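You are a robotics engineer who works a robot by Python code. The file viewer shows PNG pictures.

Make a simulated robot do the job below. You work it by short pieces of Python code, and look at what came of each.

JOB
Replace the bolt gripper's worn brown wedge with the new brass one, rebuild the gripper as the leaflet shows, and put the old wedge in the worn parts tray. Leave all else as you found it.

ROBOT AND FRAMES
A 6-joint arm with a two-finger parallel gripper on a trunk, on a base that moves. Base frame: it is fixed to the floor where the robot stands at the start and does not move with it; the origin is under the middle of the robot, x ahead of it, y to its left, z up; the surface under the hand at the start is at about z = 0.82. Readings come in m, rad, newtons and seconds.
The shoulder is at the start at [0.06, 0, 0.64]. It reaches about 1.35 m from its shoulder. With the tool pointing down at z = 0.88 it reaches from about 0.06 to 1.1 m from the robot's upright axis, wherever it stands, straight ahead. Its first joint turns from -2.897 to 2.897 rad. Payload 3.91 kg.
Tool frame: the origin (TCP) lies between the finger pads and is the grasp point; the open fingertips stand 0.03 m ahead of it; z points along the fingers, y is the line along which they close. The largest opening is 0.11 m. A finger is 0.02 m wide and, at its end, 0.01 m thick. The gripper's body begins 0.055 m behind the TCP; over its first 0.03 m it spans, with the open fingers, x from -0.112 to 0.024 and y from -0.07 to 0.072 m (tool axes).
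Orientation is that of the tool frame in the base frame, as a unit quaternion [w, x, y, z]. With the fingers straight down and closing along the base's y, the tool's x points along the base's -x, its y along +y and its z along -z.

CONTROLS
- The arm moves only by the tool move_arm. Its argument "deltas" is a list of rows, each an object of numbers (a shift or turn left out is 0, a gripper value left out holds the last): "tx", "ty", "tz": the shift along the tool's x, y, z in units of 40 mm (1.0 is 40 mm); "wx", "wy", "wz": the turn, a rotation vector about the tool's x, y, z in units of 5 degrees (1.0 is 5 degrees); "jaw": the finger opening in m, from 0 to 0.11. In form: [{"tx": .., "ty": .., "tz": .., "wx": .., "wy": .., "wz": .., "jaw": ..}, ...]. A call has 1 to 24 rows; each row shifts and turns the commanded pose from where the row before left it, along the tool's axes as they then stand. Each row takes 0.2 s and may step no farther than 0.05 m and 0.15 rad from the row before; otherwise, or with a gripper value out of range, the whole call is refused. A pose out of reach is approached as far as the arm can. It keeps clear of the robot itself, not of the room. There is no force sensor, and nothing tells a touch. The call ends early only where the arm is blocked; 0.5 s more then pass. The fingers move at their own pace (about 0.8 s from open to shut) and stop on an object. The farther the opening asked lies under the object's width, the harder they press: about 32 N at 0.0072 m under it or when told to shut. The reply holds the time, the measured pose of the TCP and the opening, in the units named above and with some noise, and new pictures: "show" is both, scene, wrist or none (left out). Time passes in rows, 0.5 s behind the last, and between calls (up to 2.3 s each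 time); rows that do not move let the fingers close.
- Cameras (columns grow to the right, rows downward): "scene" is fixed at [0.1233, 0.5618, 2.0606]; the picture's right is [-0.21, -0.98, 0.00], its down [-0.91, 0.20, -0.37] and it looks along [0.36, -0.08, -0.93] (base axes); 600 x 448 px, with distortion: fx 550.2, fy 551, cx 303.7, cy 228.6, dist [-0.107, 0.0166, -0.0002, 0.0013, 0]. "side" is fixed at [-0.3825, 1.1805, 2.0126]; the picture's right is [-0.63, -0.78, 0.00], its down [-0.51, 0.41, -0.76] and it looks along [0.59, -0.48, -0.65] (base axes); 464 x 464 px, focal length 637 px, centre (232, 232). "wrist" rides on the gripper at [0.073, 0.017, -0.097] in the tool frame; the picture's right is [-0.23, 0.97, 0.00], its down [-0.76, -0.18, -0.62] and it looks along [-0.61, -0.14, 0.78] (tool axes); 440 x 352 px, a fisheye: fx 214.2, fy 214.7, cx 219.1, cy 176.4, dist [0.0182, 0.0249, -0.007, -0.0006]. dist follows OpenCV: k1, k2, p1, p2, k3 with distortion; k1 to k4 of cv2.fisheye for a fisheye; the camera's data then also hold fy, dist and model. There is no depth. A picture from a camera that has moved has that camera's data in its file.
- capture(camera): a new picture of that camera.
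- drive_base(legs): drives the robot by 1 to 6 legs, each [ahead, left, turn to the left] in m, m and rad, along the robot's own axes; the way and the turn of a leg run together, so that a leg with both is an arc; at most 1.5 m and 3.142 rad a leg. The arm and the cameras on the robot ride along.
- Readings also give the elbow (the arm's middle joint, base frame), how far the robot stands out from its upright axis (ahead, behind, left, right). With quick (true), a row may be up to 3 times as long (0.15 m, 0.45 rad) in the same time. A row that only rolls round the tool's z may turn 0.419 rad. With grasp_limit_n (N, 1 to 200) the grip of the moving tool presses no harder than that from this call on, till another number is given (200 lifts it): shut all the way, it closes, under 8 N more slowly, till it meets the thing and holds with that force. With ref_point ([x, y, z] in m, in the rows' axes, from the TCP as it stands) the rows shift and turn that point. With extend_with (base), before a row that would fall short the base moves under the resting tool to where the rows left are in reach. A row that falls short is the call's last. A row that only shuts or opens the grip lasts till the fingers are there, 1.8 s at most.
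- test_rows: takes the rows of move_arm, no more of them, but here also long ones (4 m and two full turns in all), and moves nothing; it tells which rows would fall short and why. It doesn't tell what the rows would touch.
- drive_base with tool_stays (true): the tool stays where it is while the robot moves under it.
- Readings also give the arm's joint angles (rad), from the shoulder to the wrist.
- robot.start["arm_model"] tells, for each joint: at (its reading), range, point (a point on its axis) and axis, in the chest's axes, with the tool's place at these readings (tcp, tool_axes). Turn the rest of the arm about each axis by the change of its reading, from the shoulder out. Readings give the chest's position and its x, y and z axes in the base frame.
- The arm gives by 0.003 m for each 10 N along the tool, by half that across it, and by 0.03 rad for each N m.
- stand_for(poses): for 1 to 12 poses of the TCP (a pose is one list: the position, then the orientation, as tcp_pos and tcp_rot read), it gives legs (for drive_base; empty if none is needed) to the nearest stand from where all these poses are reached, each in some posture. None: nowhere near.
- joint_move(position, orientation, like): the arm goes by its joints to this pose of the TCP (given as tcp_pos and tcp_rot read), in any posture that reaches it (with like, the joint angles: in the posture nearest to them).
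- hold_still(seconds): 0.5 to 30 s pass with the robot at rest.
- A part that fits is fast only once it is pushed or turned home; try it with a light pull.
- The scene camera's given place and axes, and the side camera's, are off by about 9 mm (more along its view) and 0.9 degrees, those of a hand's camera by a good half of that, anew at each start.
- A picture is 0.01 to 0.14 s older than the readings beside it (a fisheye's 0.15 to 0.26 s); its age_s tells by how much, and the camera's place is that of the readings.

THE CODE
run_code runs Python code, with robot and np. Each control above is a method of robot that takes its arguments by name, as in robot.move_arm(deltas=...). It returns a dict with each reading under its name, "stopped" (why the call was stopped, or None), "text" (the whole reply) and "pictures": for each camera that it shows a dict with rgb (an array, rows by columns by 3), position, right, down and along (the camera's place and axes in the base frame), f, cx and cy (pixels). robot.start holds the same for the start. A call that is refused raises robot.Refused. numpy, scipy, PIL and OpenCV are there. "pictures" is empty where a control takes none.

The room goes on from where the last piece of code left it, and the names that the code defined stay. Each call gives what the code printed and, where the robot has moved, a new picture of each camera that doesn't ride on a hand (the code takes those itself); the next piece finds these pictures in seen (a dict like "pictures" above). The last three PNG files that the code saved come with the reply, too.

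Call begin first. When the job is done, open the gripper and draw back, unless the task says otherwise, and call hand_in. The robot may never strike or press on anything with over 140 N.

Request:
begin()

```text
The code runs in /workdir/runs/start0.
time_s: 0.0
tcp_pos: [0.5133, 0.298, 1.0951]
tcp_rot: [-0.001, 0.001, 1.0, -0.001]
finger_gap: 0.1103
joint angles: [-0.583, -0.087, 0.0, 1.62, -0.002, 1.607, 0.583]
elbow: [0.0552, -0.0039, 1.2344]
robot x, y, heading: [0.0035, -0.0034, 0.0]
stands out: [0.629, 0.305, 0.375, 0.305]
chest position: [0.0607, -0.0001, 0.6392]
chest axes: [[1.0, 0.0, -0.0023], [0.0, 1.0, -0.0009], [0.0023, 0.0009, 1.0]]
at 0 s; pictures: scene, side
```

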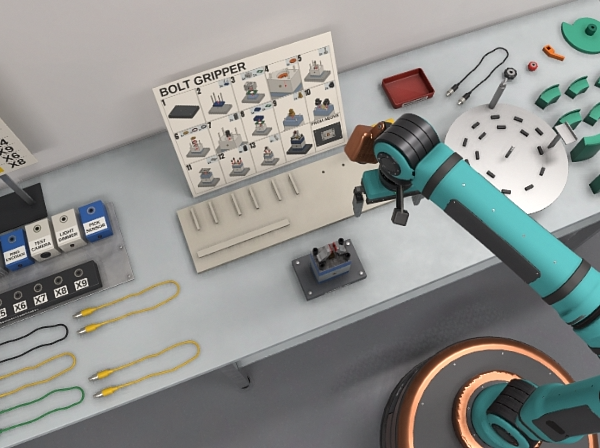

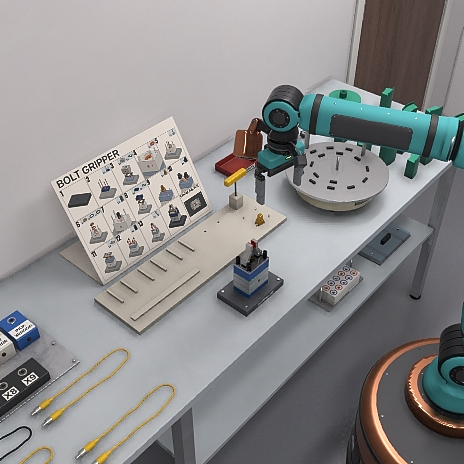

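```python
import os, json
from PIL import Image
print(robot.start.keys())
print(robot.start['text'])
print(robot.start['arm_model'])
r=robot.capture(camera='wrist')
print(r['text'])
p=r['pictures']['wrist']
print({k:v for k,v in p.items() if k!='rgb'})
Image.fromarray(p['rgb']).resize((1320,1056),Image.LANCZOS).save('w.png')
s=robot.start['pictures']
Image.fromarray(s['scene']['rgb']).resize((1800,1344),Image.LANCZOS).save('s.png')
Image.fromarray(s['side']['rgb']).resize((1392,1392),Image.LANCZOS).save('d.png')
print(os.listdir('.'))
```

```text
dict_keys(['stopped', 'text', 'time_s', 'tcp_pos', 'tcp_rot', 'finger_gap', 'joint angles', 'elbow', 'robot x, y, heading', 'stands out', 'chest position', 'chest axes', 'pictures', 'arm_model'])
time_s: 0.0
tcp_pos: [0.5133, 0.298, 1.0951]
tcp_rot: [-0.001, 0.001, 1.0, -0.001]
finger_gap: 0.1103
joint angles: [-0.583, -0.087, 0.0, 1.62, -0.002, 1.607, 0.583]
elbow: [0.0552, -0.0039, 1.2344]
robot x, y, heading: [0.0035, -0.0034, 0.0]
stands out: [0.629, 0.305, 0.375, 0.305]
chest position: [0.0607, -0.0001, 0.6392]
chest axes: [[1.0, 0.0, -0.0023], [0.0, 1.0, -0.0009], [0.0023, 0.0009, 1.0]]
{'at': [-0.58329, -0.08639, 0.0, 1.62001, -0.00105, 1.60675, 0.58311], 'range': [[-2.86234, 2.86234], [-1.46608, 2.05949], [0.0, 0.0], [0.03491, 2.56563], [-2.86234, 2.86234], [-2.00713, 2.00713], [-3.00197, 3.00197]], 'point': [[-0.0011, -0.0004, -0.1493], [-0.0015, -0.0006, 0.0007], [-0.0147, -0.0092, 0.1778], [-0.0071, -0.0039, 0.5952], [0.1373, 0.0914, 0.6484], [0.4477, 0.2963, 0.6631], [0.4479, 0.2963, 0.5931]], 'axis': [[0.0023, 0.0009, -1.0], [-0.5508, 0.8346, -0.0005], [0.0, 0.0, 0.0], [-0.5508, 0.8346, -0.0005], [0.8339, 0.5504, 0.0396], [-0.5508, 0.8346, -0.0015], [0.0039, 0.0008, -1.0]], 'slides': [False, False, False, False, False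, False, False], 'tcp': [0.4485, 0.2964, 0.4581], 'tool_axes': [[-1.0, -0.0003, -0.0039], [-0.0003, 1.0, 0.0008], [0.0039, 0.0008, -1.0]]}
taken
{'position': array([0.4409, 0.3161, 1.1928]), 'right': array([ 0.2277,  0.9737, -0.002 ]), 'down': array([ 0.7623, -0.177 ,  0.6225]), 'along': array([ 0.6058, -0.1432, -0.7827]), 'f': 214.2, 'cx': 219.1, 'cy': 176.4, 'fy': 214.7, 'dist': array([ 0.0182,  0.0249, -0.007 , -0.0006]), 'model': 'fisheye', 'age_s': 0.188}
['now.json', '.link', '.new', '.mark', 's.png', 'w.png', '.shown', 'd.png', 'printed.txt', 'pics']
at 0 s; pictures: w.png, s.png, d.png
```

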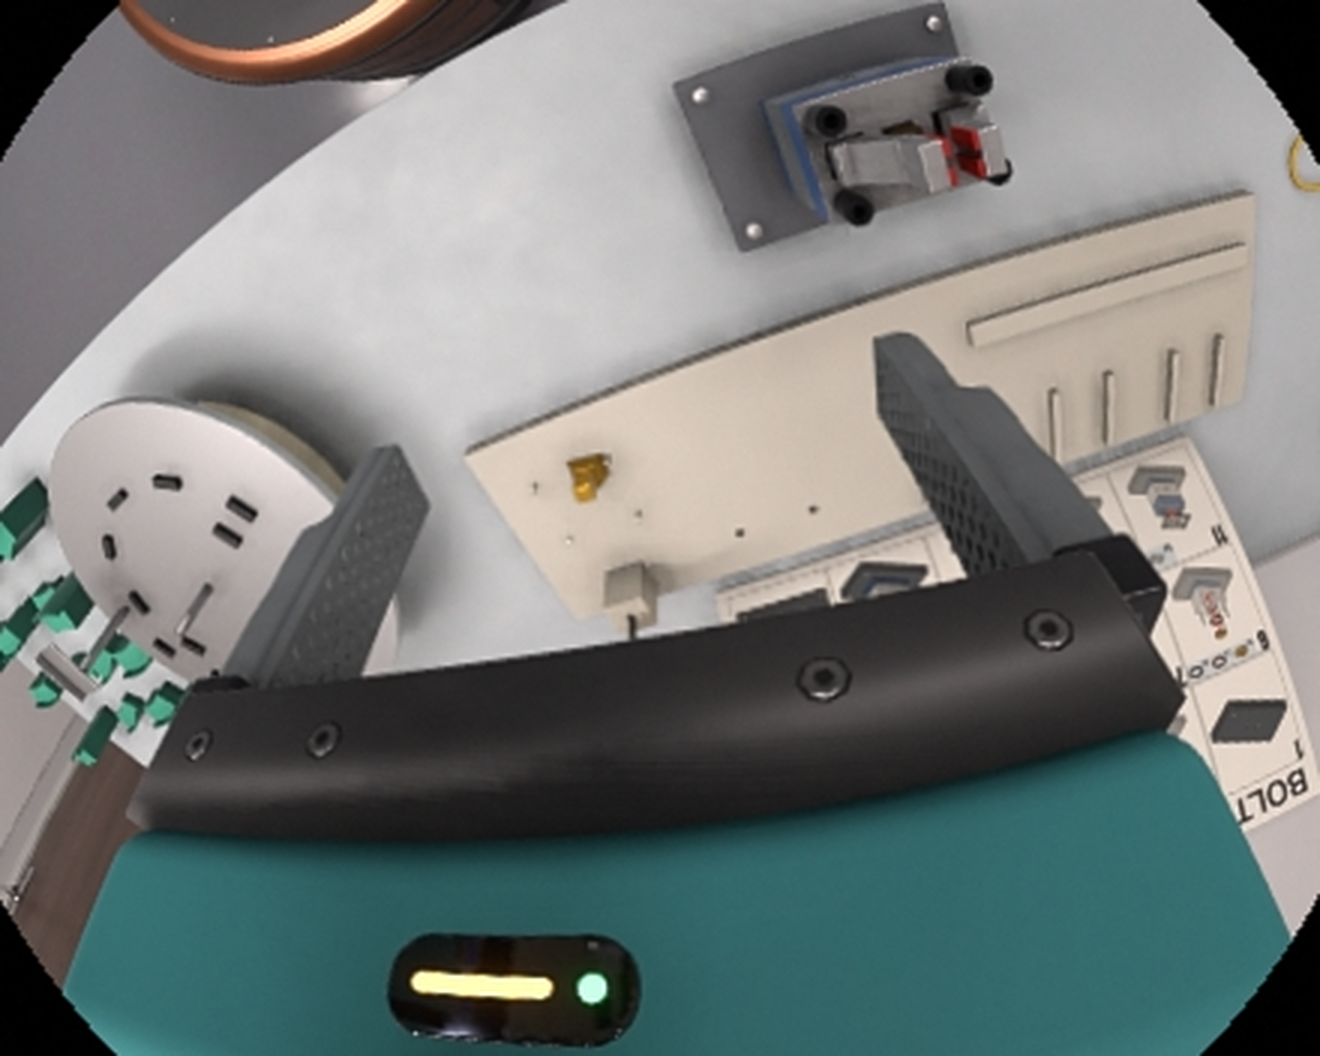

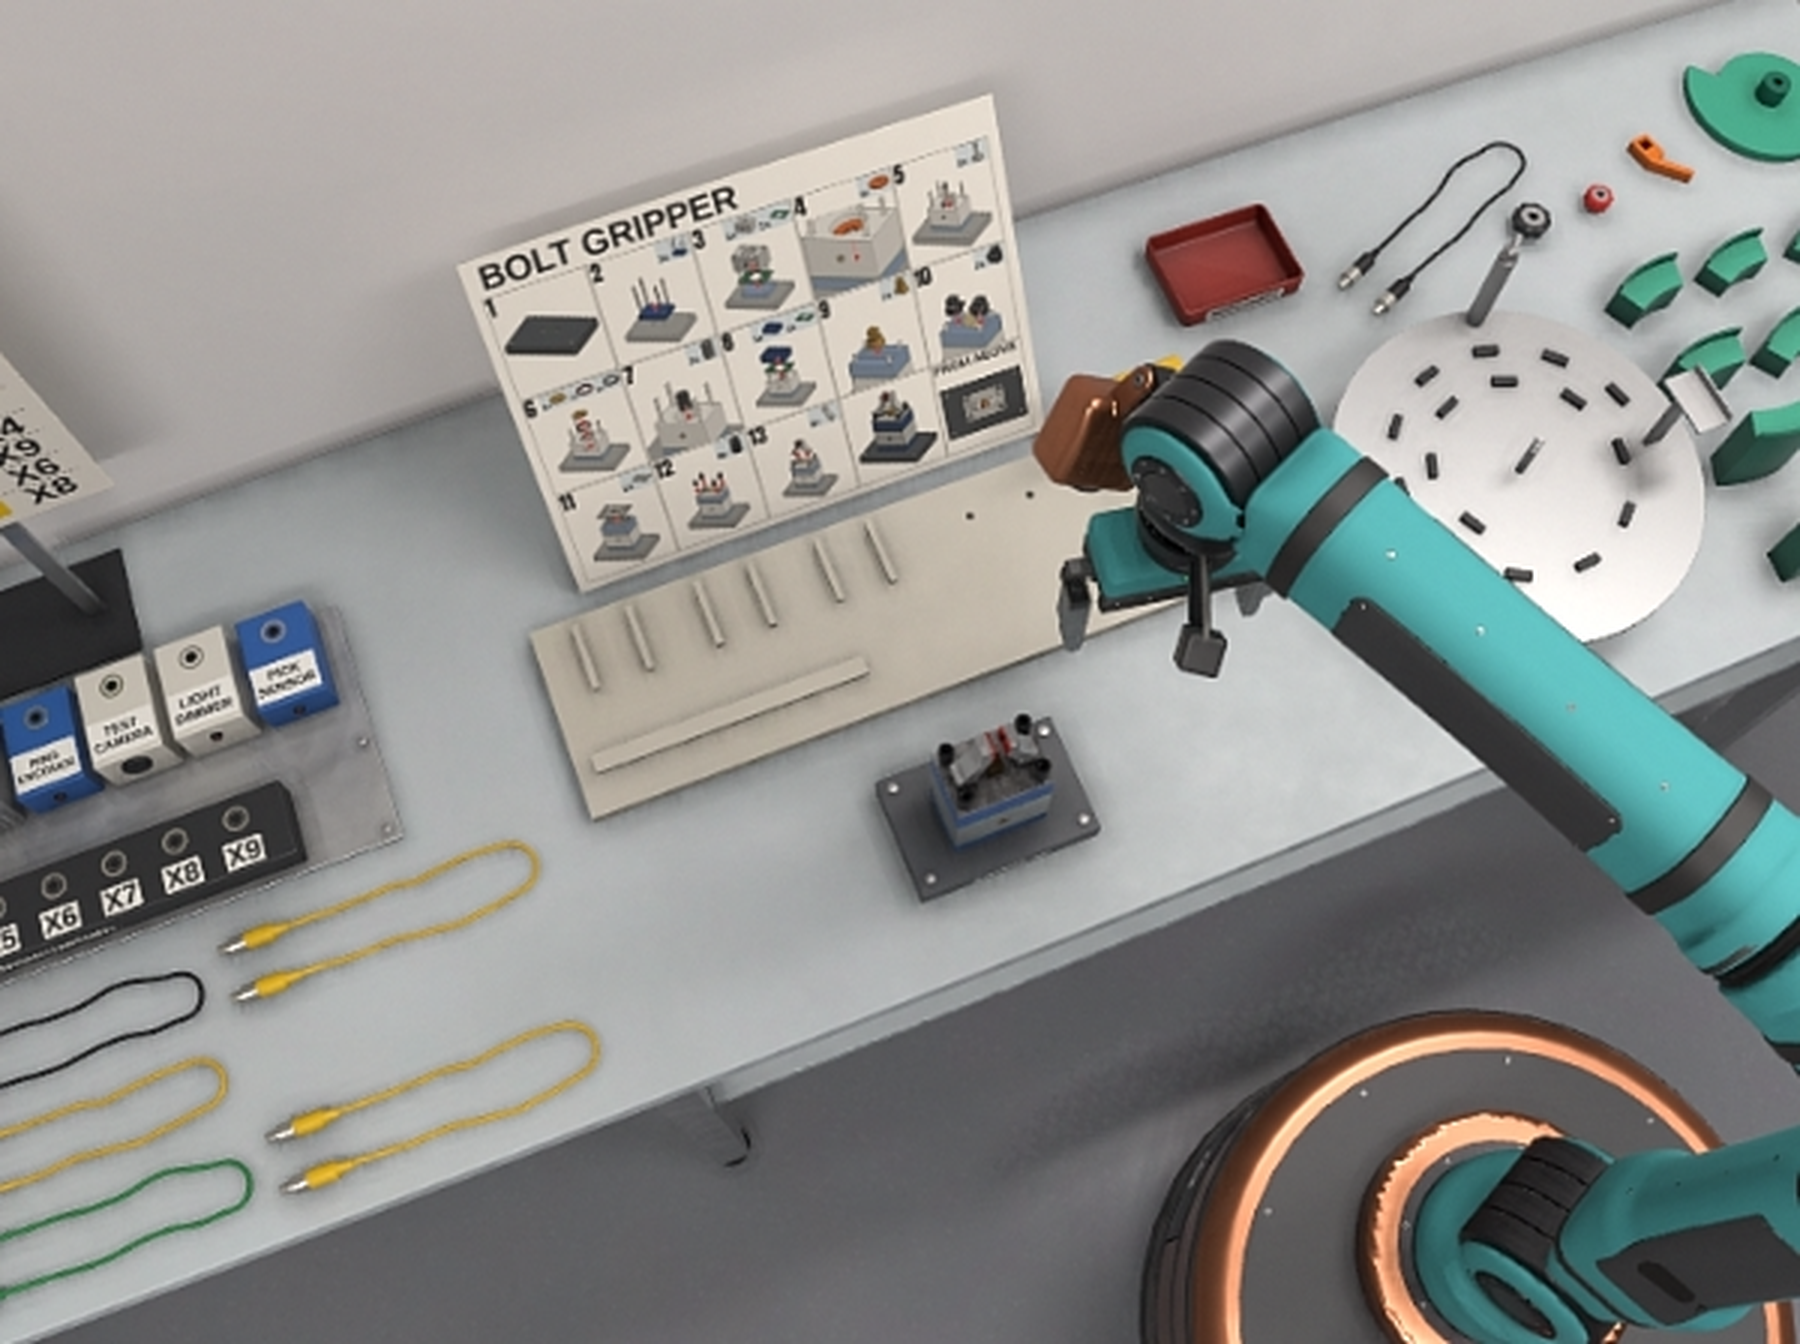

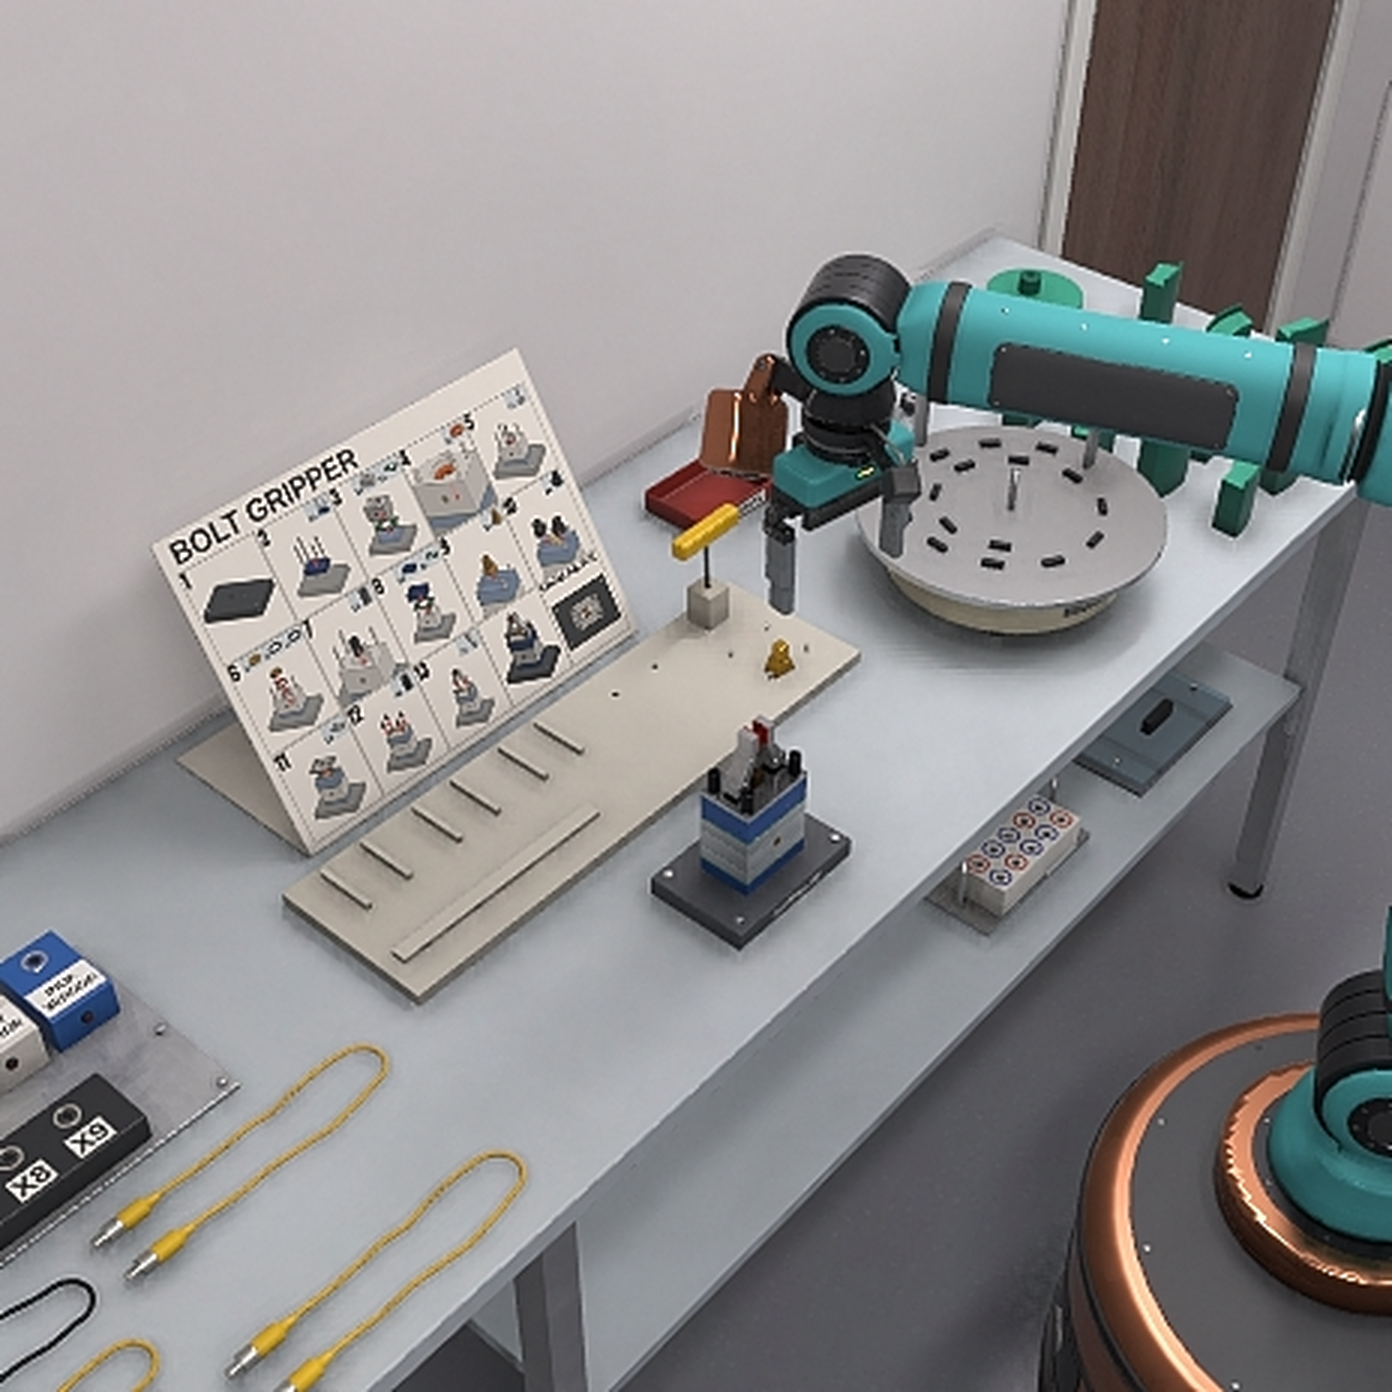

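```python
lib = r'''
import numpy as np, cv2, pickle, time
from PIL import Image, ImageDraw
from scipy.spatial.transform import Rotation as Rot
np.set_printoptions(precision=4, suppress=True, linewidth=150)
def q2R(q): return Rot.from_quat([q[1],q[2],q[3],q[0]]).as_matrix()
def R2q(R):
    q=Rot.from_matrix(R).as_quat(); return [q[3],q[0],q[1],q[2]]
def rv(v): return Rot.from_rotvec(v).as_matrix()
def Rz(d): return rv([0,0,np.radians(d)])
def Ry(d): return rv([0,np.radians(d),0])
def Rx(d): return rv([np.radians(d),0,0])
RD=np.array([[-1.,0,0],[0,1,0],[0,0,-1]])
def camR(p): return np.stack([p['right'],p['down'],p['along']],1)
def Kof(p): return np.array([[p['f'],0,p['cx']],[0,p.get('fy',p['f']),p['cy']],[0,0,1.]])
def proj_cam(p,X):
    X=np.atleast_2d(X)
    if p.get('model')=='fisheye':
        r=np.hypot(X[:,0],X[:,1]); th=np.arctan2(r,X[:,2]); k=p['dist']
        td=th*(1+k[0]*th**2+k[1]*th**4+k[2]*th**6+k[3]*th**8)
        s=td/np.maximum(r,1e-12)
        return np.stack([p['f']*X[:,0]*s+p['cx'],p['fy']*X[:,1]*s+p['cy']],1)
    x=X[:,0]/X[:,2]; y=X[:,1]/X[:,2]
    if 'dist' in p and p['dist'] is not None:
        k1,k2,p1,p2,k3=p['dist']; r2=x*x+y*y; s=1+k1*r2+k2*r2*r2+k3*r2**3
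        x,y=x*s+2*p1*x*y+p2*(r2+2*x*x), y*s+p1*(r2+2*y*y)+2*p2*x*y
    return np.stack([p['f']*x+p['cx'],p.get('fy',p['f'])*y+p['cy']],1)
def proj(p,X):
    return proj_cam(p,(np.atleast_2d(X)-p['position'])@camR(p))
def ray_cam(p,uv):
    uv=np.atleast_2d(np.array(uv,float))
    if p.get('model')=='fisheye':
        x=(uv[:,0]-p['cx'])/p['f']; y=(uv[:,1]-p['cy'])/p['fy']; td=np.hypot(x,y); th=td.copy(); k=p['dist']
        for i in range(20): th=td/(1+k[0]*th**2+k[1]*th**4+k[2]*th**6+k[3]*th**8)
        s=np.sin(th)/np.maximum(td,1e-12)
        return np.stack([x*s,y*s,np.cos(th)],1)
    d=p.get('dist'); 
    u=cv2.undistortPoints(uv.reshape(-1,1,2),Kof(p),None if d is None else np.array(d,float)).reshape(-1,2)
    v=np.c_[u,np.ones(len(u))]; return v/np.linalg.norm(v,axis=1,keepdims=True)
def ray(p,uv): return ray_cam(p,uv)@camR(p).T
def onz(p,uv,z):
    d=ray(p,uv); t=(z-p['position'][2])/d[:,2]; return p['position']+d*t[:,None]
def tri(obs):
    A=np.zeros((3,3)); b=np.zeros(3)
    for p,uv in obs:
        d=ray(p,uv)[0]; M=np.eye(3)-np.outer(d,d); A+=M; b+=M@p['position']
    X=np.linalg.solve(A,b)
    return X,[np.round(proj(p,X)[0]-np.array(uv),1) for p,uv in obs]
'''
open('lib.py','w').write(lib); exec(lib)
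S=robot.start['pictures']['scene']; D=robot.start['pictures']['side']; W0=p
def u3(x,y): return ((x+.5)/3-.5,(y+.5)/3-.5)
for n,a,b in [('leaf TL',(458,265),(152,543)),('leaf TR',(993,94),(517,348)),('leaf BL',(582,593),(308,853)),('leaf BR',(1043,432),(638,633)),
  ('board near L',(592,818),(420,995)),('board far L',(530,634),(283,895)),('plate bolt NL',(931,878),(739,919)),('plate bolt FL',(892,789),(668,874)),('plate bolt NR',(1084,819),(835,838)),('jaw',(997,740),(762,730)),('hole1',(970,516),(615,694)),('hole2',(1029,494),(655,666))]:
    print(n,tri([(S,u3(*a)),(D,u3(*b))]))
print('wedge',tri([(W0,u3(588,478)),(D,u3(779,660))]))
print('block',tri([(W0,u3(632,610)),(D,u3(708,590))]))
print(onz(S,[u3(1225,265)],0.83))
print(open('now.json').read()[:1000]); print(os.listdir('pics'))
```

```text
leaf TL (array([0.894 , 0.7277, 1.0816]), [array([0.6, 0.8]), array([-0.7, -0.6])])
leaf TR (array([0.9624, 0.314 , 1.0807]), [array([0.4, 0.7]), array([-0.5, -0.5])])
leaf BL (array([0.7468, 0.7054, 0.8201]), [array([0.3, 0.5]), array([-0.4, -0.4])])
leaf BR (array([0.8138, 0.2921, 0.8161]), [array([0.7, 0.9]), array([-0.9, -0.5])])
board near L (array([0.5456, 0.722 , 0.8288]), [array([1.5, 1.5]), array([-1.8, -0.9])])
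board far L (array([0.7145, 0.7505, 0.8251]), [array([1.1, 1.2]), array([-1.4, -0.8])])
plate bolt NL (array([0.4409, 0.4744, 0.8367]), [array([1.2, 1.2]), array([-1.5, -0.5])])
plate bolt FL (array([0.5169, 0.4889, 0.8386]), [array([1.1, 1.1]), array([-1.3, -0.5])])
plate bolt NR (array([0.4615, 0.3484, 0.8363]), [array([1.2, 1.2]), array([-1.4, -0.5])])
jaw (array([0.4868, 0.4172, 0.9841]), [array([2.2, 2. ]), array([-2.4, -0.8])])
hole1 (array([0.7417, 0.3746, 0.8284]), [array([0.7, 0.8]), array([-0.8, -0.5])])
hole2 (array([0.7498, 0.321 , 0.8301]), [array([0.9, 1.1]), array([-1.1, -0.6])])
wedge (array([0.6777, 0.2135, 0.8222]), [array([1.9, 2.1]), array([1.8, 1. ])])
block (array([0.7928, 0.213 , 0.839 ]), [array([0.5, 1.4]), array([0.7, 1. ])])
[[0.9435 0.0922 0.83  ]]
{"scene": "pics/001_scene", "side": "pics/001_side"}
['001_scene.png', '000_scene.png', '000_wrist.json', '000_scene.json', '001_side.png', '001_side.json', '000_wrist.png', '002_wrist.png', '002_wrist.json', '000_side.json', '001_scene.json', '000_side.png']
at 0 s; pictures: none, as the robot has not moved
```

```python
lib2 = r'''
class St: pass
def meas(r): return np.array(r['tcp_pos']), q2R(r['tcp_rot'])
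def mkrows(p0,R0,p1,R1,step=0.03,astep=0.12,jaw=None,nmin=1):
    w=Rot.from_matrix(R0.T@R1).as_rotvec()
    n=max(nmin,int(np.ceil(np.linalg.norm(p1-p0)/step-1e-9)),int(np.ceil(np.linalg.norm(w)/astep-1e-9)))
    rows=[]; R=R0.copy()
    for i in range(n):
        d=R.T@(p1-p0)/n/0.04; ww=w/n/np.radians(5)
        row=dict(tx=float(d[0]),ty=float(d[1]),tz=float(d[2]),wx=float(ww[0]),wy=float(ww[1]),wz=float(ww[2]))
        if jaw is not None: row['jaw']=float(jaw)
        rows.append(row); R=R@rv(w/n)
    return rows
def send(rows,**kw):
    for i in range(0,len(rows),24):
        r=robot.move_arm(deltas=rows[i:i+24],**kw)
        st.last=r
        for row in rows[i:i+24]:
            st.p=st.p+st.R@np.array([row.get(k,0) for k in('tx','ty','tz')])*0.04
            st.R=st.R@rv(np.array([row.get(k,0) for k in('wx','wy','wz')])*np.radians(5))
        if r['stopped']:
            print('STOPPED',r['stopped'],r['text']); st.p,st.R=meas(r); raise RuntimeError('stopped')
    return r
def err(r=None):
    r=r or st.last; p,R=meas(r)
    return (p-st.p)*1000, np.degrees(Rot.from_matrix(R@st.R.T).as_rotvec())
def rep(tag=''):
    e,a=err(); print(tag,'cmd',st.p,'err mm',np.round(e,2),'deg',np.round(a,2),'gap',st.last['finger_gap'],'t',st.last['time_s'])
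def goto(p=None,R=None,jaw=None,step=0.03,astep=0.12,v=True,**kw):
    p=st.p if p is None else np.array(p,float); R=st.R if R is None else R
    r=send(mkrows(st.p,st.R,p,R,step,astep,jaw),**kw)
    if v: rep()
    return r
def grip(j,**kw):
    r=send([{'jaw':float(j)}],**kw); rep('grip'); return r
def snap(cam='wrist'):
    r=robot.capture(camera=cam); p=r['pictures'][cam]
    p['cmd']=(st.p.copy(),st.R.copy()); p['meas']=meas(st.last); p['gap']=st.last['finger_gap']; p['q']=st.last['joint angles']
    st.pics.append(p); p['id']=len(st.pics)-1
    return p
def show(p,name='w.png',box=None,k=3):
    im=Image.fromarray(p['rgb'])
    if box: im=im.crop(box)
    im.resize((int(im.width*k),int(im.height*k)),Image.LANCZOS).save(name)
def rect(p,O,U,V,w,h,res):
    a=np.arange(0,w,res); b=np.arange(0,h,res); A,B=np.meshgrid(a,b)
    X=np.array(O)+A.reshape(-1,1)*np.array(U)+B.reshape(-1,1)*np.array(V)
    uv=proj(p,X).astype(np.float32).reshape(A.shape+(2,))
    return cv2.remap(p['rgb'],uv[...,0],uv[...,1],cv2.INTER_LANCZOS4)
'''
open('lib2.py','w').write(lib2); exec(lib2)
st=St(); st.last=robot.start; st.p,st.R=meas(robot.start); st.pics=[]
LO=np.array([0.894,0.7277,1.0816]); LU=np.array([0.9624,0.314,1.0807])-LO; LU/=np.linalg.norm(LU)
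LV=np.array([0.7468,0.7054,0.8201])-LO; LV-=LU*(LU@LV); LV/=np.linalg.norm(LV); LN=np.cross(LV,LU); print(LU,LV,LN)
RL=Rz(9.4)@Ry(-40)@RD
print(RL)
c=LO+LU*0.21+LV*0.16
goto(c+LN*0.15+np.array([0,0,0.06]),RL)
p=snap(); show(p)
Image.fromarray(rect(p,LO-0.01*LU-0.01*LV,LU,LV,0.44,0.32,0.0003)).save('r.png')
print(st.last['text'])
```

```text
[ 0.1631 -0.9866 -0.0021] [-0.4884 -0.0789 -0.869 ] [-0.8572 -0.1428  0.4947]
[[-0.7558 -0.1633  0.6342]
 [-0.1251  0.9866  0.105 ]
 [-0.6428  0.     -0.766 ]]
 cmd [0.7215 0.4865 1.0763] err mm [-2.43  0.03  1.09] deg [-0.1  -0.15 -0.04] gap 0.1103 t 3.4
time_s: 3.4
tcp_pos: [0.7191, 0.4865, 1.0774]
tcp_rot: [0.342, -0.077, 0.936, 0.027]
finger_gap: 0.1103
joint angles: [-0.723, 0.182, 0.0, 1.433, -0.436, 0.953, 0.709]
elbow: [0.1749, 0.098, 1.2132]
joints allow a turn about the tool's z of: [2.269, -3.665]
robot x, y, heading: [0.0035, -0.0034, 0.0]
stands out: [0.769, 0.305, 0.566, 0.305]
chest position: [0.0621, 0.0015, 0.6385]
chest axes: [[1.0, 0.0, -0.0032], [0.0, 1.0, -0.0019], [0.0032, 0.0019, 1.0]]
at 3 s; pictures: scene, side, w.png, r.png
```

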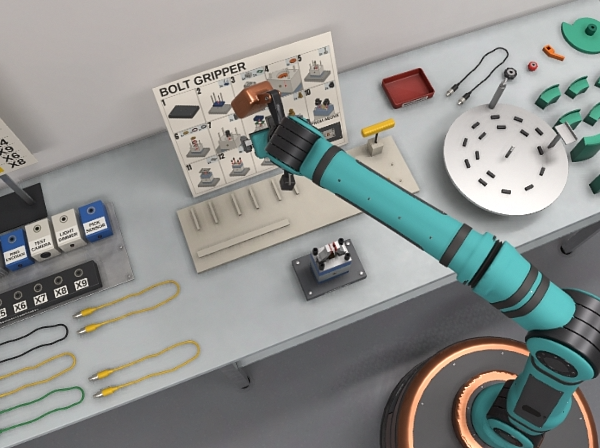

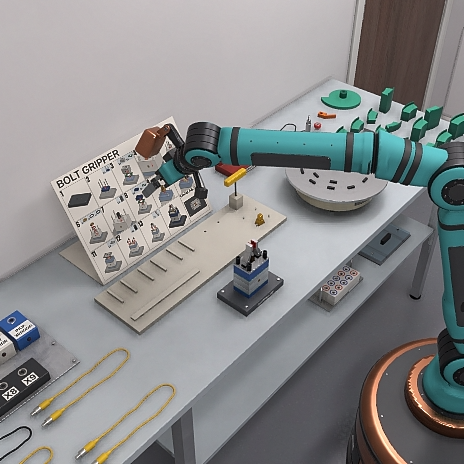

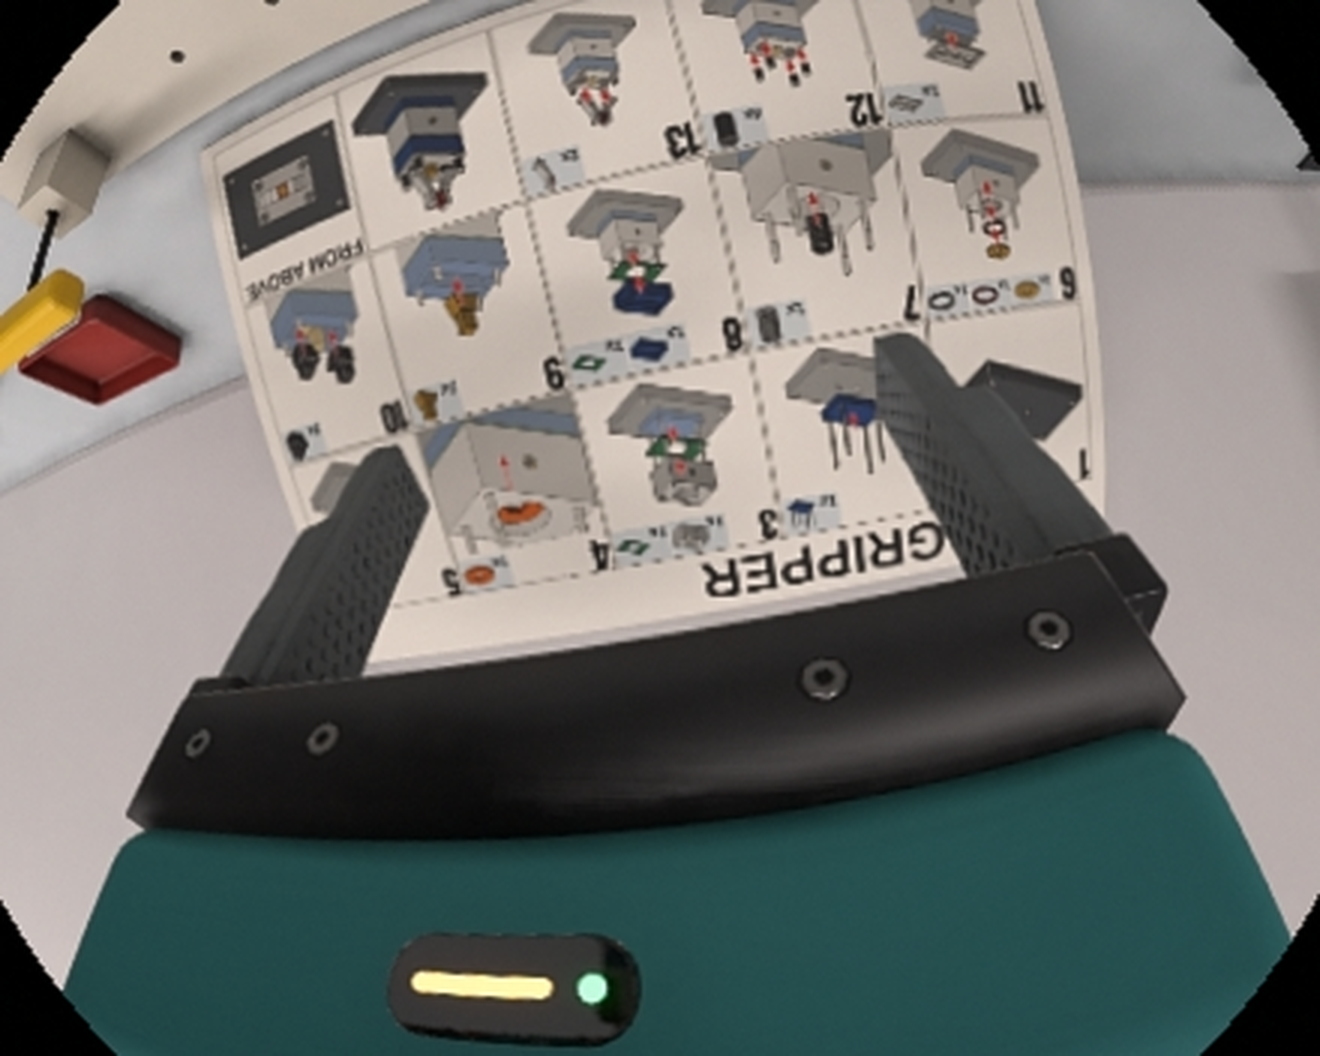

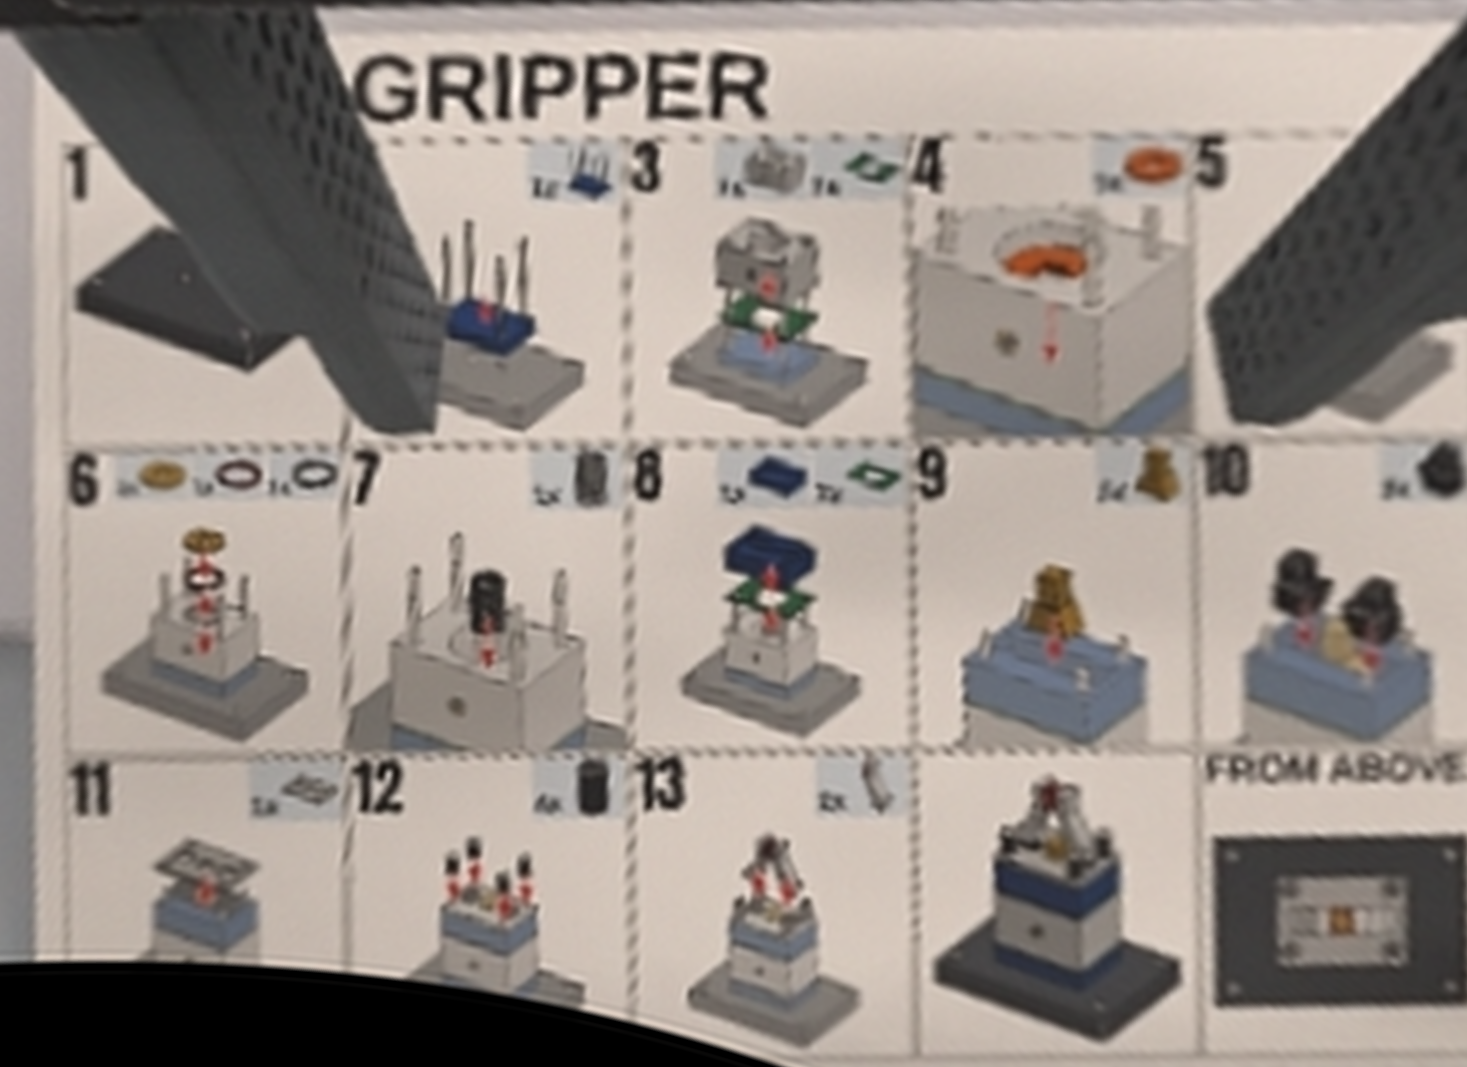

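```python
L=[p]
for du,dv in [(0.10,0.0),(0.10,0.07),(0.0,0.07),(-0.10,0.07)]:
    goto(c+LN*0.14+np.array([0,0,0.06])+LU*du+LV*dv,RL)
    robot.hold_still(seconds=0.5)
    L.append(snap())
ims=[rect(q,LO-0.02*LU-0.02*LV,LU,LV,0.47,0.35,0.0006) for q in L[1:]]
Image.fromarray(np.vstack([np.hstack(ims[:2]),np.hstack(ims[2:])])).save('r.png')
```

```text
cmd [0.7464 0.3892 1.0711] err mm [-0.41  0.46  1.45] deg [ 0.03 -0.03  0.26] gap 0.1103 t 4.7
 cmd [0.7122 0.3837 1.0103] err mm [-2.72  0.28  1.29] deg [-0.14 -0.15  0.07] gap 0.1103 t 6.2
 cmd [0.6959 0.4824 1.0105] err mm [-2.41 -0.48  3.37] deg [-0.21 -0.05 -0.07] gap 0.1103 t 8.1
 cmd [0.6796 0.581  1.0107] err mm [ 1.7   0.46 -0.24] deg [-0.21 -0.05 -0.07] gap 0.1103 t 10.0
at 11 s; pictures: scene, side, r.png
```

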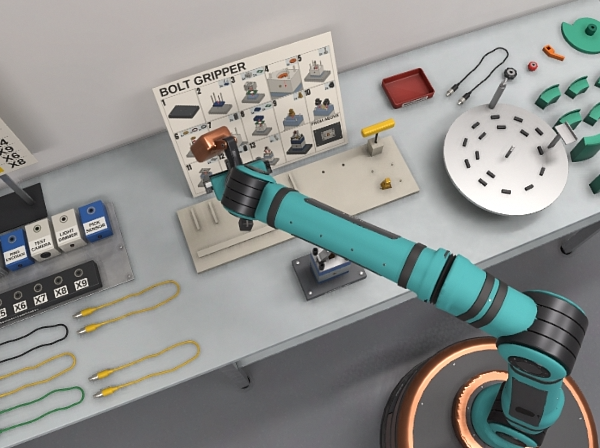

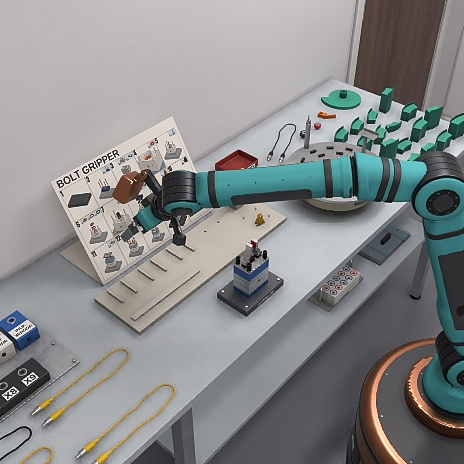

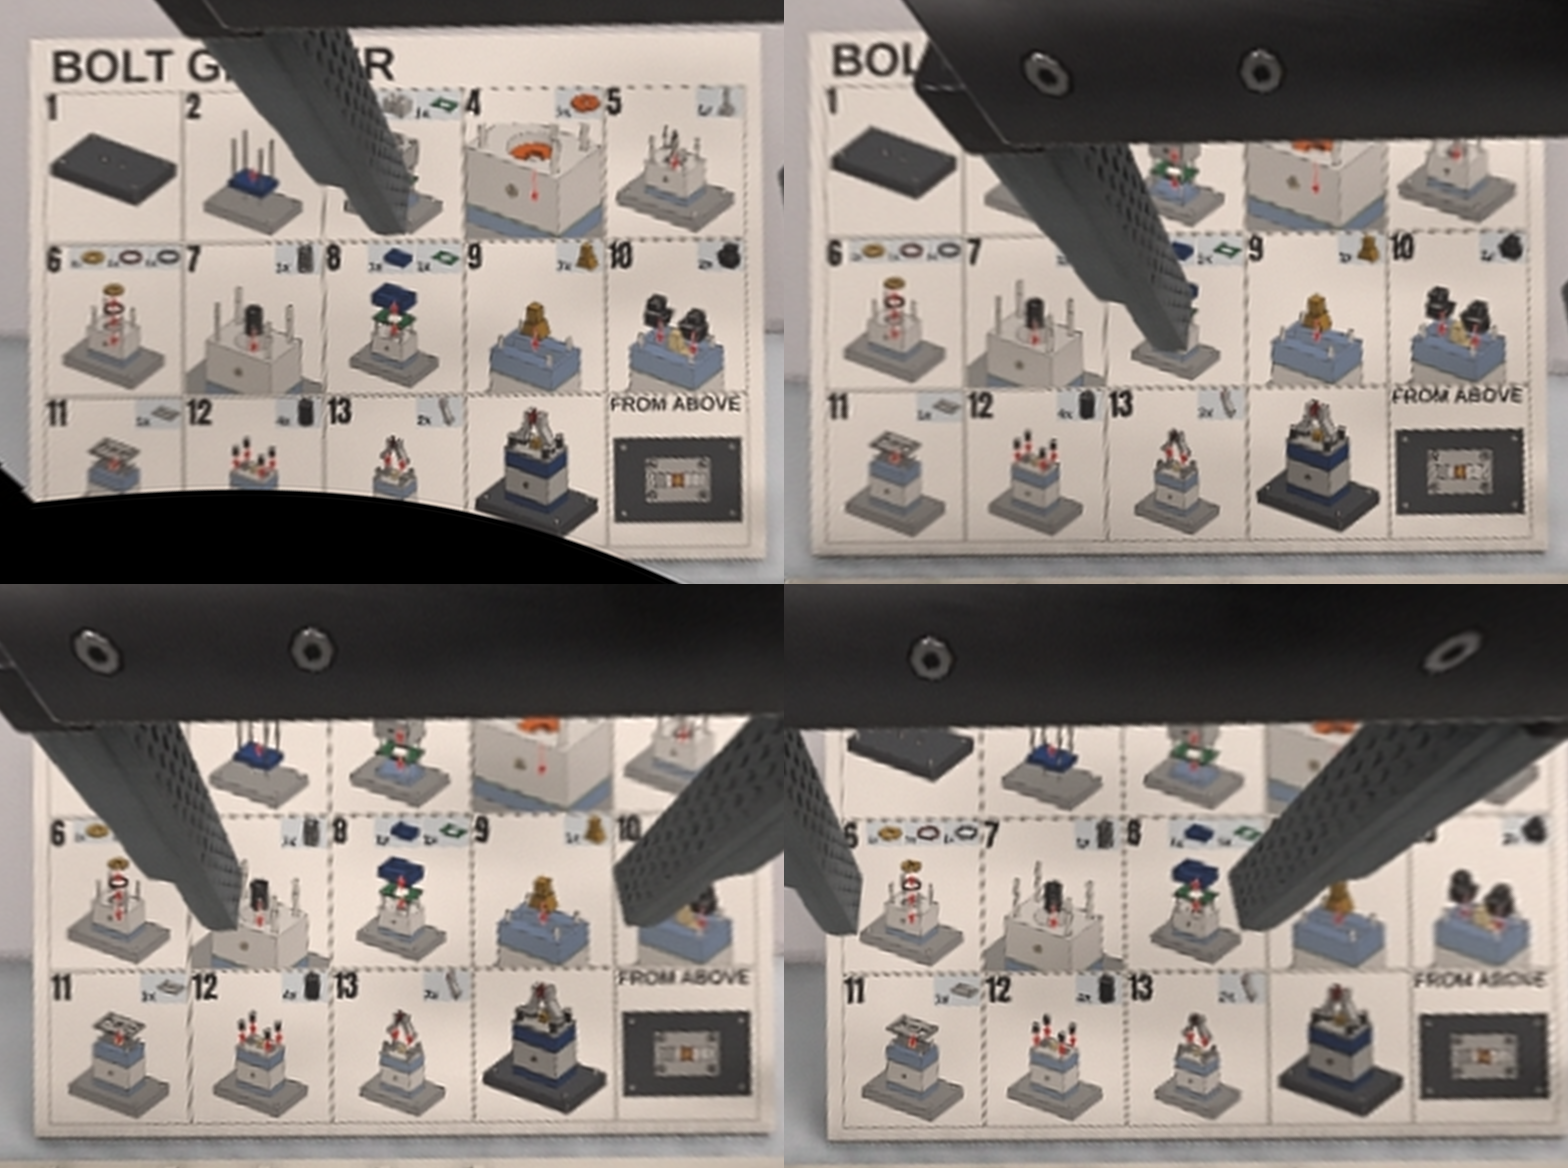

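```python
for i in range(6):
    r=robot.hold_still(seconds=0.5); print(err(r), r['joint angles'], r['chest position'])
O=LO-0.02*LU-0.02*LV; res=0.0006
ims=[cv2.cvtColor(rect(q,O,LU,LV,0.47,0.35,res),cv2.COLOR_RGB2GRAY) for q in L]
pts=[(115,480),(255,480),(395,480),(535,470),(680,480),(395,325),(535,350),(255,350),(115,340)]
Xs=[]
for (x,y) in pts:
    t=ims[2][y-35:y+35,x-35:x+35]; obs=[]
    for k in range(5):
        a=ims[k][y-60:y+60,x-60:x+60]; m=cv2.matchTemplate(a,t,cv2.TM_CCOEFF_NORMED); _,mx,_,loc=cv2.minMaxLoc(m)
        if mx>0.85:
            X=O+LU*res*(x+loc[0]-25)+LV*res*(y+loc[1]-25); obs.append((L[k],proj(L[k],X)[0]))
    if len(obs)>2:
        X,e=tri(obs); Xs.append(X); print(x,y,len(obs),X,(X-LO)@LN,np.array(e).ravel())
```

```text
(array([ 1.8021,  0.4576, -0.4439]), array([-0.2146, -0.0527, -0.0745])) [-0.852, 0.25, 0.0, 1.461, -0.538, 0.927, 0.904] [0.0621, 0.0019, 0.6385]
(array([ 1.8021,  0.4576, -0.4439]), array([-0.2146, -0.0527, -0.0745])) [-0.852, 0.25, 0.0, 1.461, -0.538, 0.927, 0.904] [0.0621, 0.0019, 0.6385]
(array([ 1.8021,  0.4576, -0.4439]), array([-0.2146, -0.0527, -0.0745])) [-0.852, 0.25, 0.0, 1.461, -0.538, 0.927, 0.904] [0.0621, 0.0019, 0.6385]
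(array([ 1.8021,  0.4576, -0.4439]), array([-0.2146, -0.0527, -0.0745])) [-0.852, 0.25, 0.0, 1.461, -0.538, 0.927, 0.904] [0.0621, 0.0019, 0.6385]
(array([ 1.8021,  0.4576, -0.4439]), array([-0.2146, -0.0527, -0.0745])) [-0.852, 0.25, 0.0, 1.461, -0.538, 0.927, 0.904] [0.0621, 0.0019, 0.6385]
(array([ 1.8021,  0.4576, -0.4439]), array([-0.2146, -0.0527, -0.0745])) [-0.852, 0.25, 0.0, 1.461, -0.538, 0.927, 0.904] [0.0621, 0.0019, 0.6385]
115 480 3 [0.7625 0.6449 0.8586] 0.01419717675903688 [ 0.2  0.4 -0.3 -0.9  0.2  0.4]
255 480 3 [0.7744 0.565  0.8593] 0.015750228113788844 [ 0.2  0.3 -0.3 -0.6  0.1  0.3]
395 480 4 [0.7865 0.486  0.86  ] 0.01710054489433338 [ 0.3 -0.1  0.   0.4 -0.3 -0.6  0.   0.3]
535 470 5 [0.802  0.408  0.8646] 0.01721059900622908 [ 0.3 -0.4  0.6  0.2 -0.4  0.3 -0.7 -0.6  0.1  0.5]
680 480 5 [0.8117 0.327  0.8604] 0.018345837735780218 [ 0.1 -0.4  0.5  0.1 -0.3  0.4 -0.5 -0.5  0.2  0.5]
535 350 5 [0.8352 0.4134 0.9238] 0.017204673230964238 [-0.  -0.5  0.8  0.6 -0.2  0.5 -0.7 -0.8  0.1  0.3]
255 350 4 [0.8115 0.5707 0.9226] 0.014518896919683597 [-0.2 -0.3  0.7  0.4 -0.5  0.2 -0.1 -0.3]
115 340 5 [0.8018 0.651  0.9277] 0.013842110797467916 [-0.1 -0.   0.9  0.7 -0.2  0.3 -0.5 -1.  -0.1 -0.1]
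at 14 s; pictures: scene, side
```

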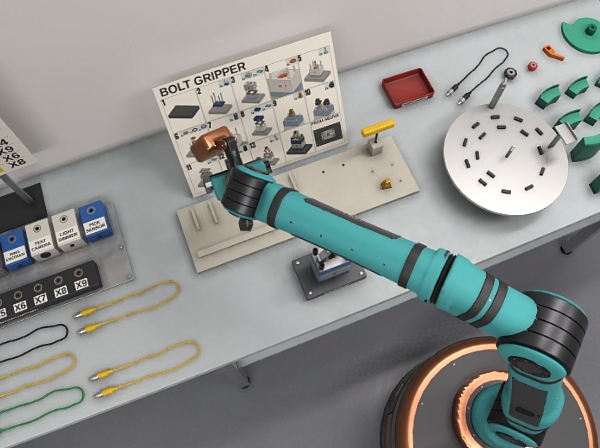

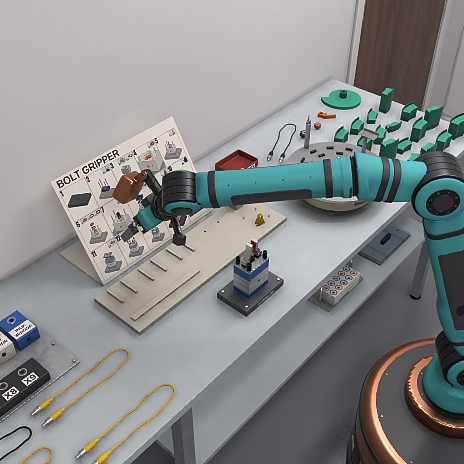

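```python
LO2=LO+LN*0.017
def stack(ps,O,U,V,w,h,res,mode=cv2.MOTION_HOMOGRAPHY,sharp=1.0,sig=None):
    ims=[rect(q,O,U,V,w,h,res).astype(np.float32) for q in ps]
    ref=cv2.GaussianBlur(cv2.cvtColor(ims[0],cv2.COLOR_RGB2GRAY),(0,0),2); out=[ims[0]]
    for im in ims[1:]:
        g=cv2.GaussianBlur(cv2.cvtColor(im,cv2.COLOR_RGB2GRAY),(0,0),2)
        sh,_=cv2.phaseCorrelate(ref,g)
        M=np.array([[1,0,sh[0]],[0,1,sh[1]]],np.float32)
        try:
            cc,M=cv2.findTransformECC(ref,g,M,cv2.MOTION_AFFINE,(3,60,1e-5),None,1)
            out.append(cv2.warpAffine(im,M,im.shape[1::-1],flags=cv2.INTER_CUBIC|cv2.WARP_INVERSE_MAP,borderMode=cv2.BORDER_REPLICATE))
        except Exception as e: print('ecc fail')
    m=np.mean(out,0); sig=sig or 0.0007/res
    m=m+sharp*(m-cv2.GaussianBlur(m,(0,0),sig))
    return np.clip(m,0,255).astype(np.uint8)
rng=np.random.default_rng(0)
PAN={}
def look_panel(name,u,v,n=6):
    ps=[]
    for i in range(n):
        j=rng.uniform(-0.006,0.006,2)
        goto(LO2+LU*(u+j[0]+0.008)+LV*(v-0.04+j[1])+LN*0.062,RL,v=False,step=0.025)
        ps.append(snap())
    PAN[name]=(u,v,ps); rep(name)
look_panel('11',0.085,0.262)
look_panel('13',0.245,0.262)
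look_panel('15',0.335,0.262)
for k,nm in zip(['11','13','15'],'abc'):
    u,v,ps=PAN[k]
    Image.fromarray(stack(ps,LO2+LU*(u-0.085)+LV*(v-0.05),LU,LV,0.17,0.10,0.00011,sharp=1.5)).save(nm+'.png')
```

```text
11 cmd [0.7366 0.6039 0.9327] err mm [-2.76  1.11  1.17] deg [-0.11 -0.   -0.04] gap 0.1103 t 18.4
13 cmd [0.7586 0.4471 0.9257] err mm [-1.09  2.26  0.33] deg [-0.04 -0.04  0.11] gap 0.1103 t 23.5
15 cmd [0.775  0.3604 0.929 ] err mm [0.53 0.61 1.5 ] deg [-0.15 -0.05  0.07] gap 0.1103 t 28.0
at 28 s; pictures: scene, side, a.png, b.png, c.png
```

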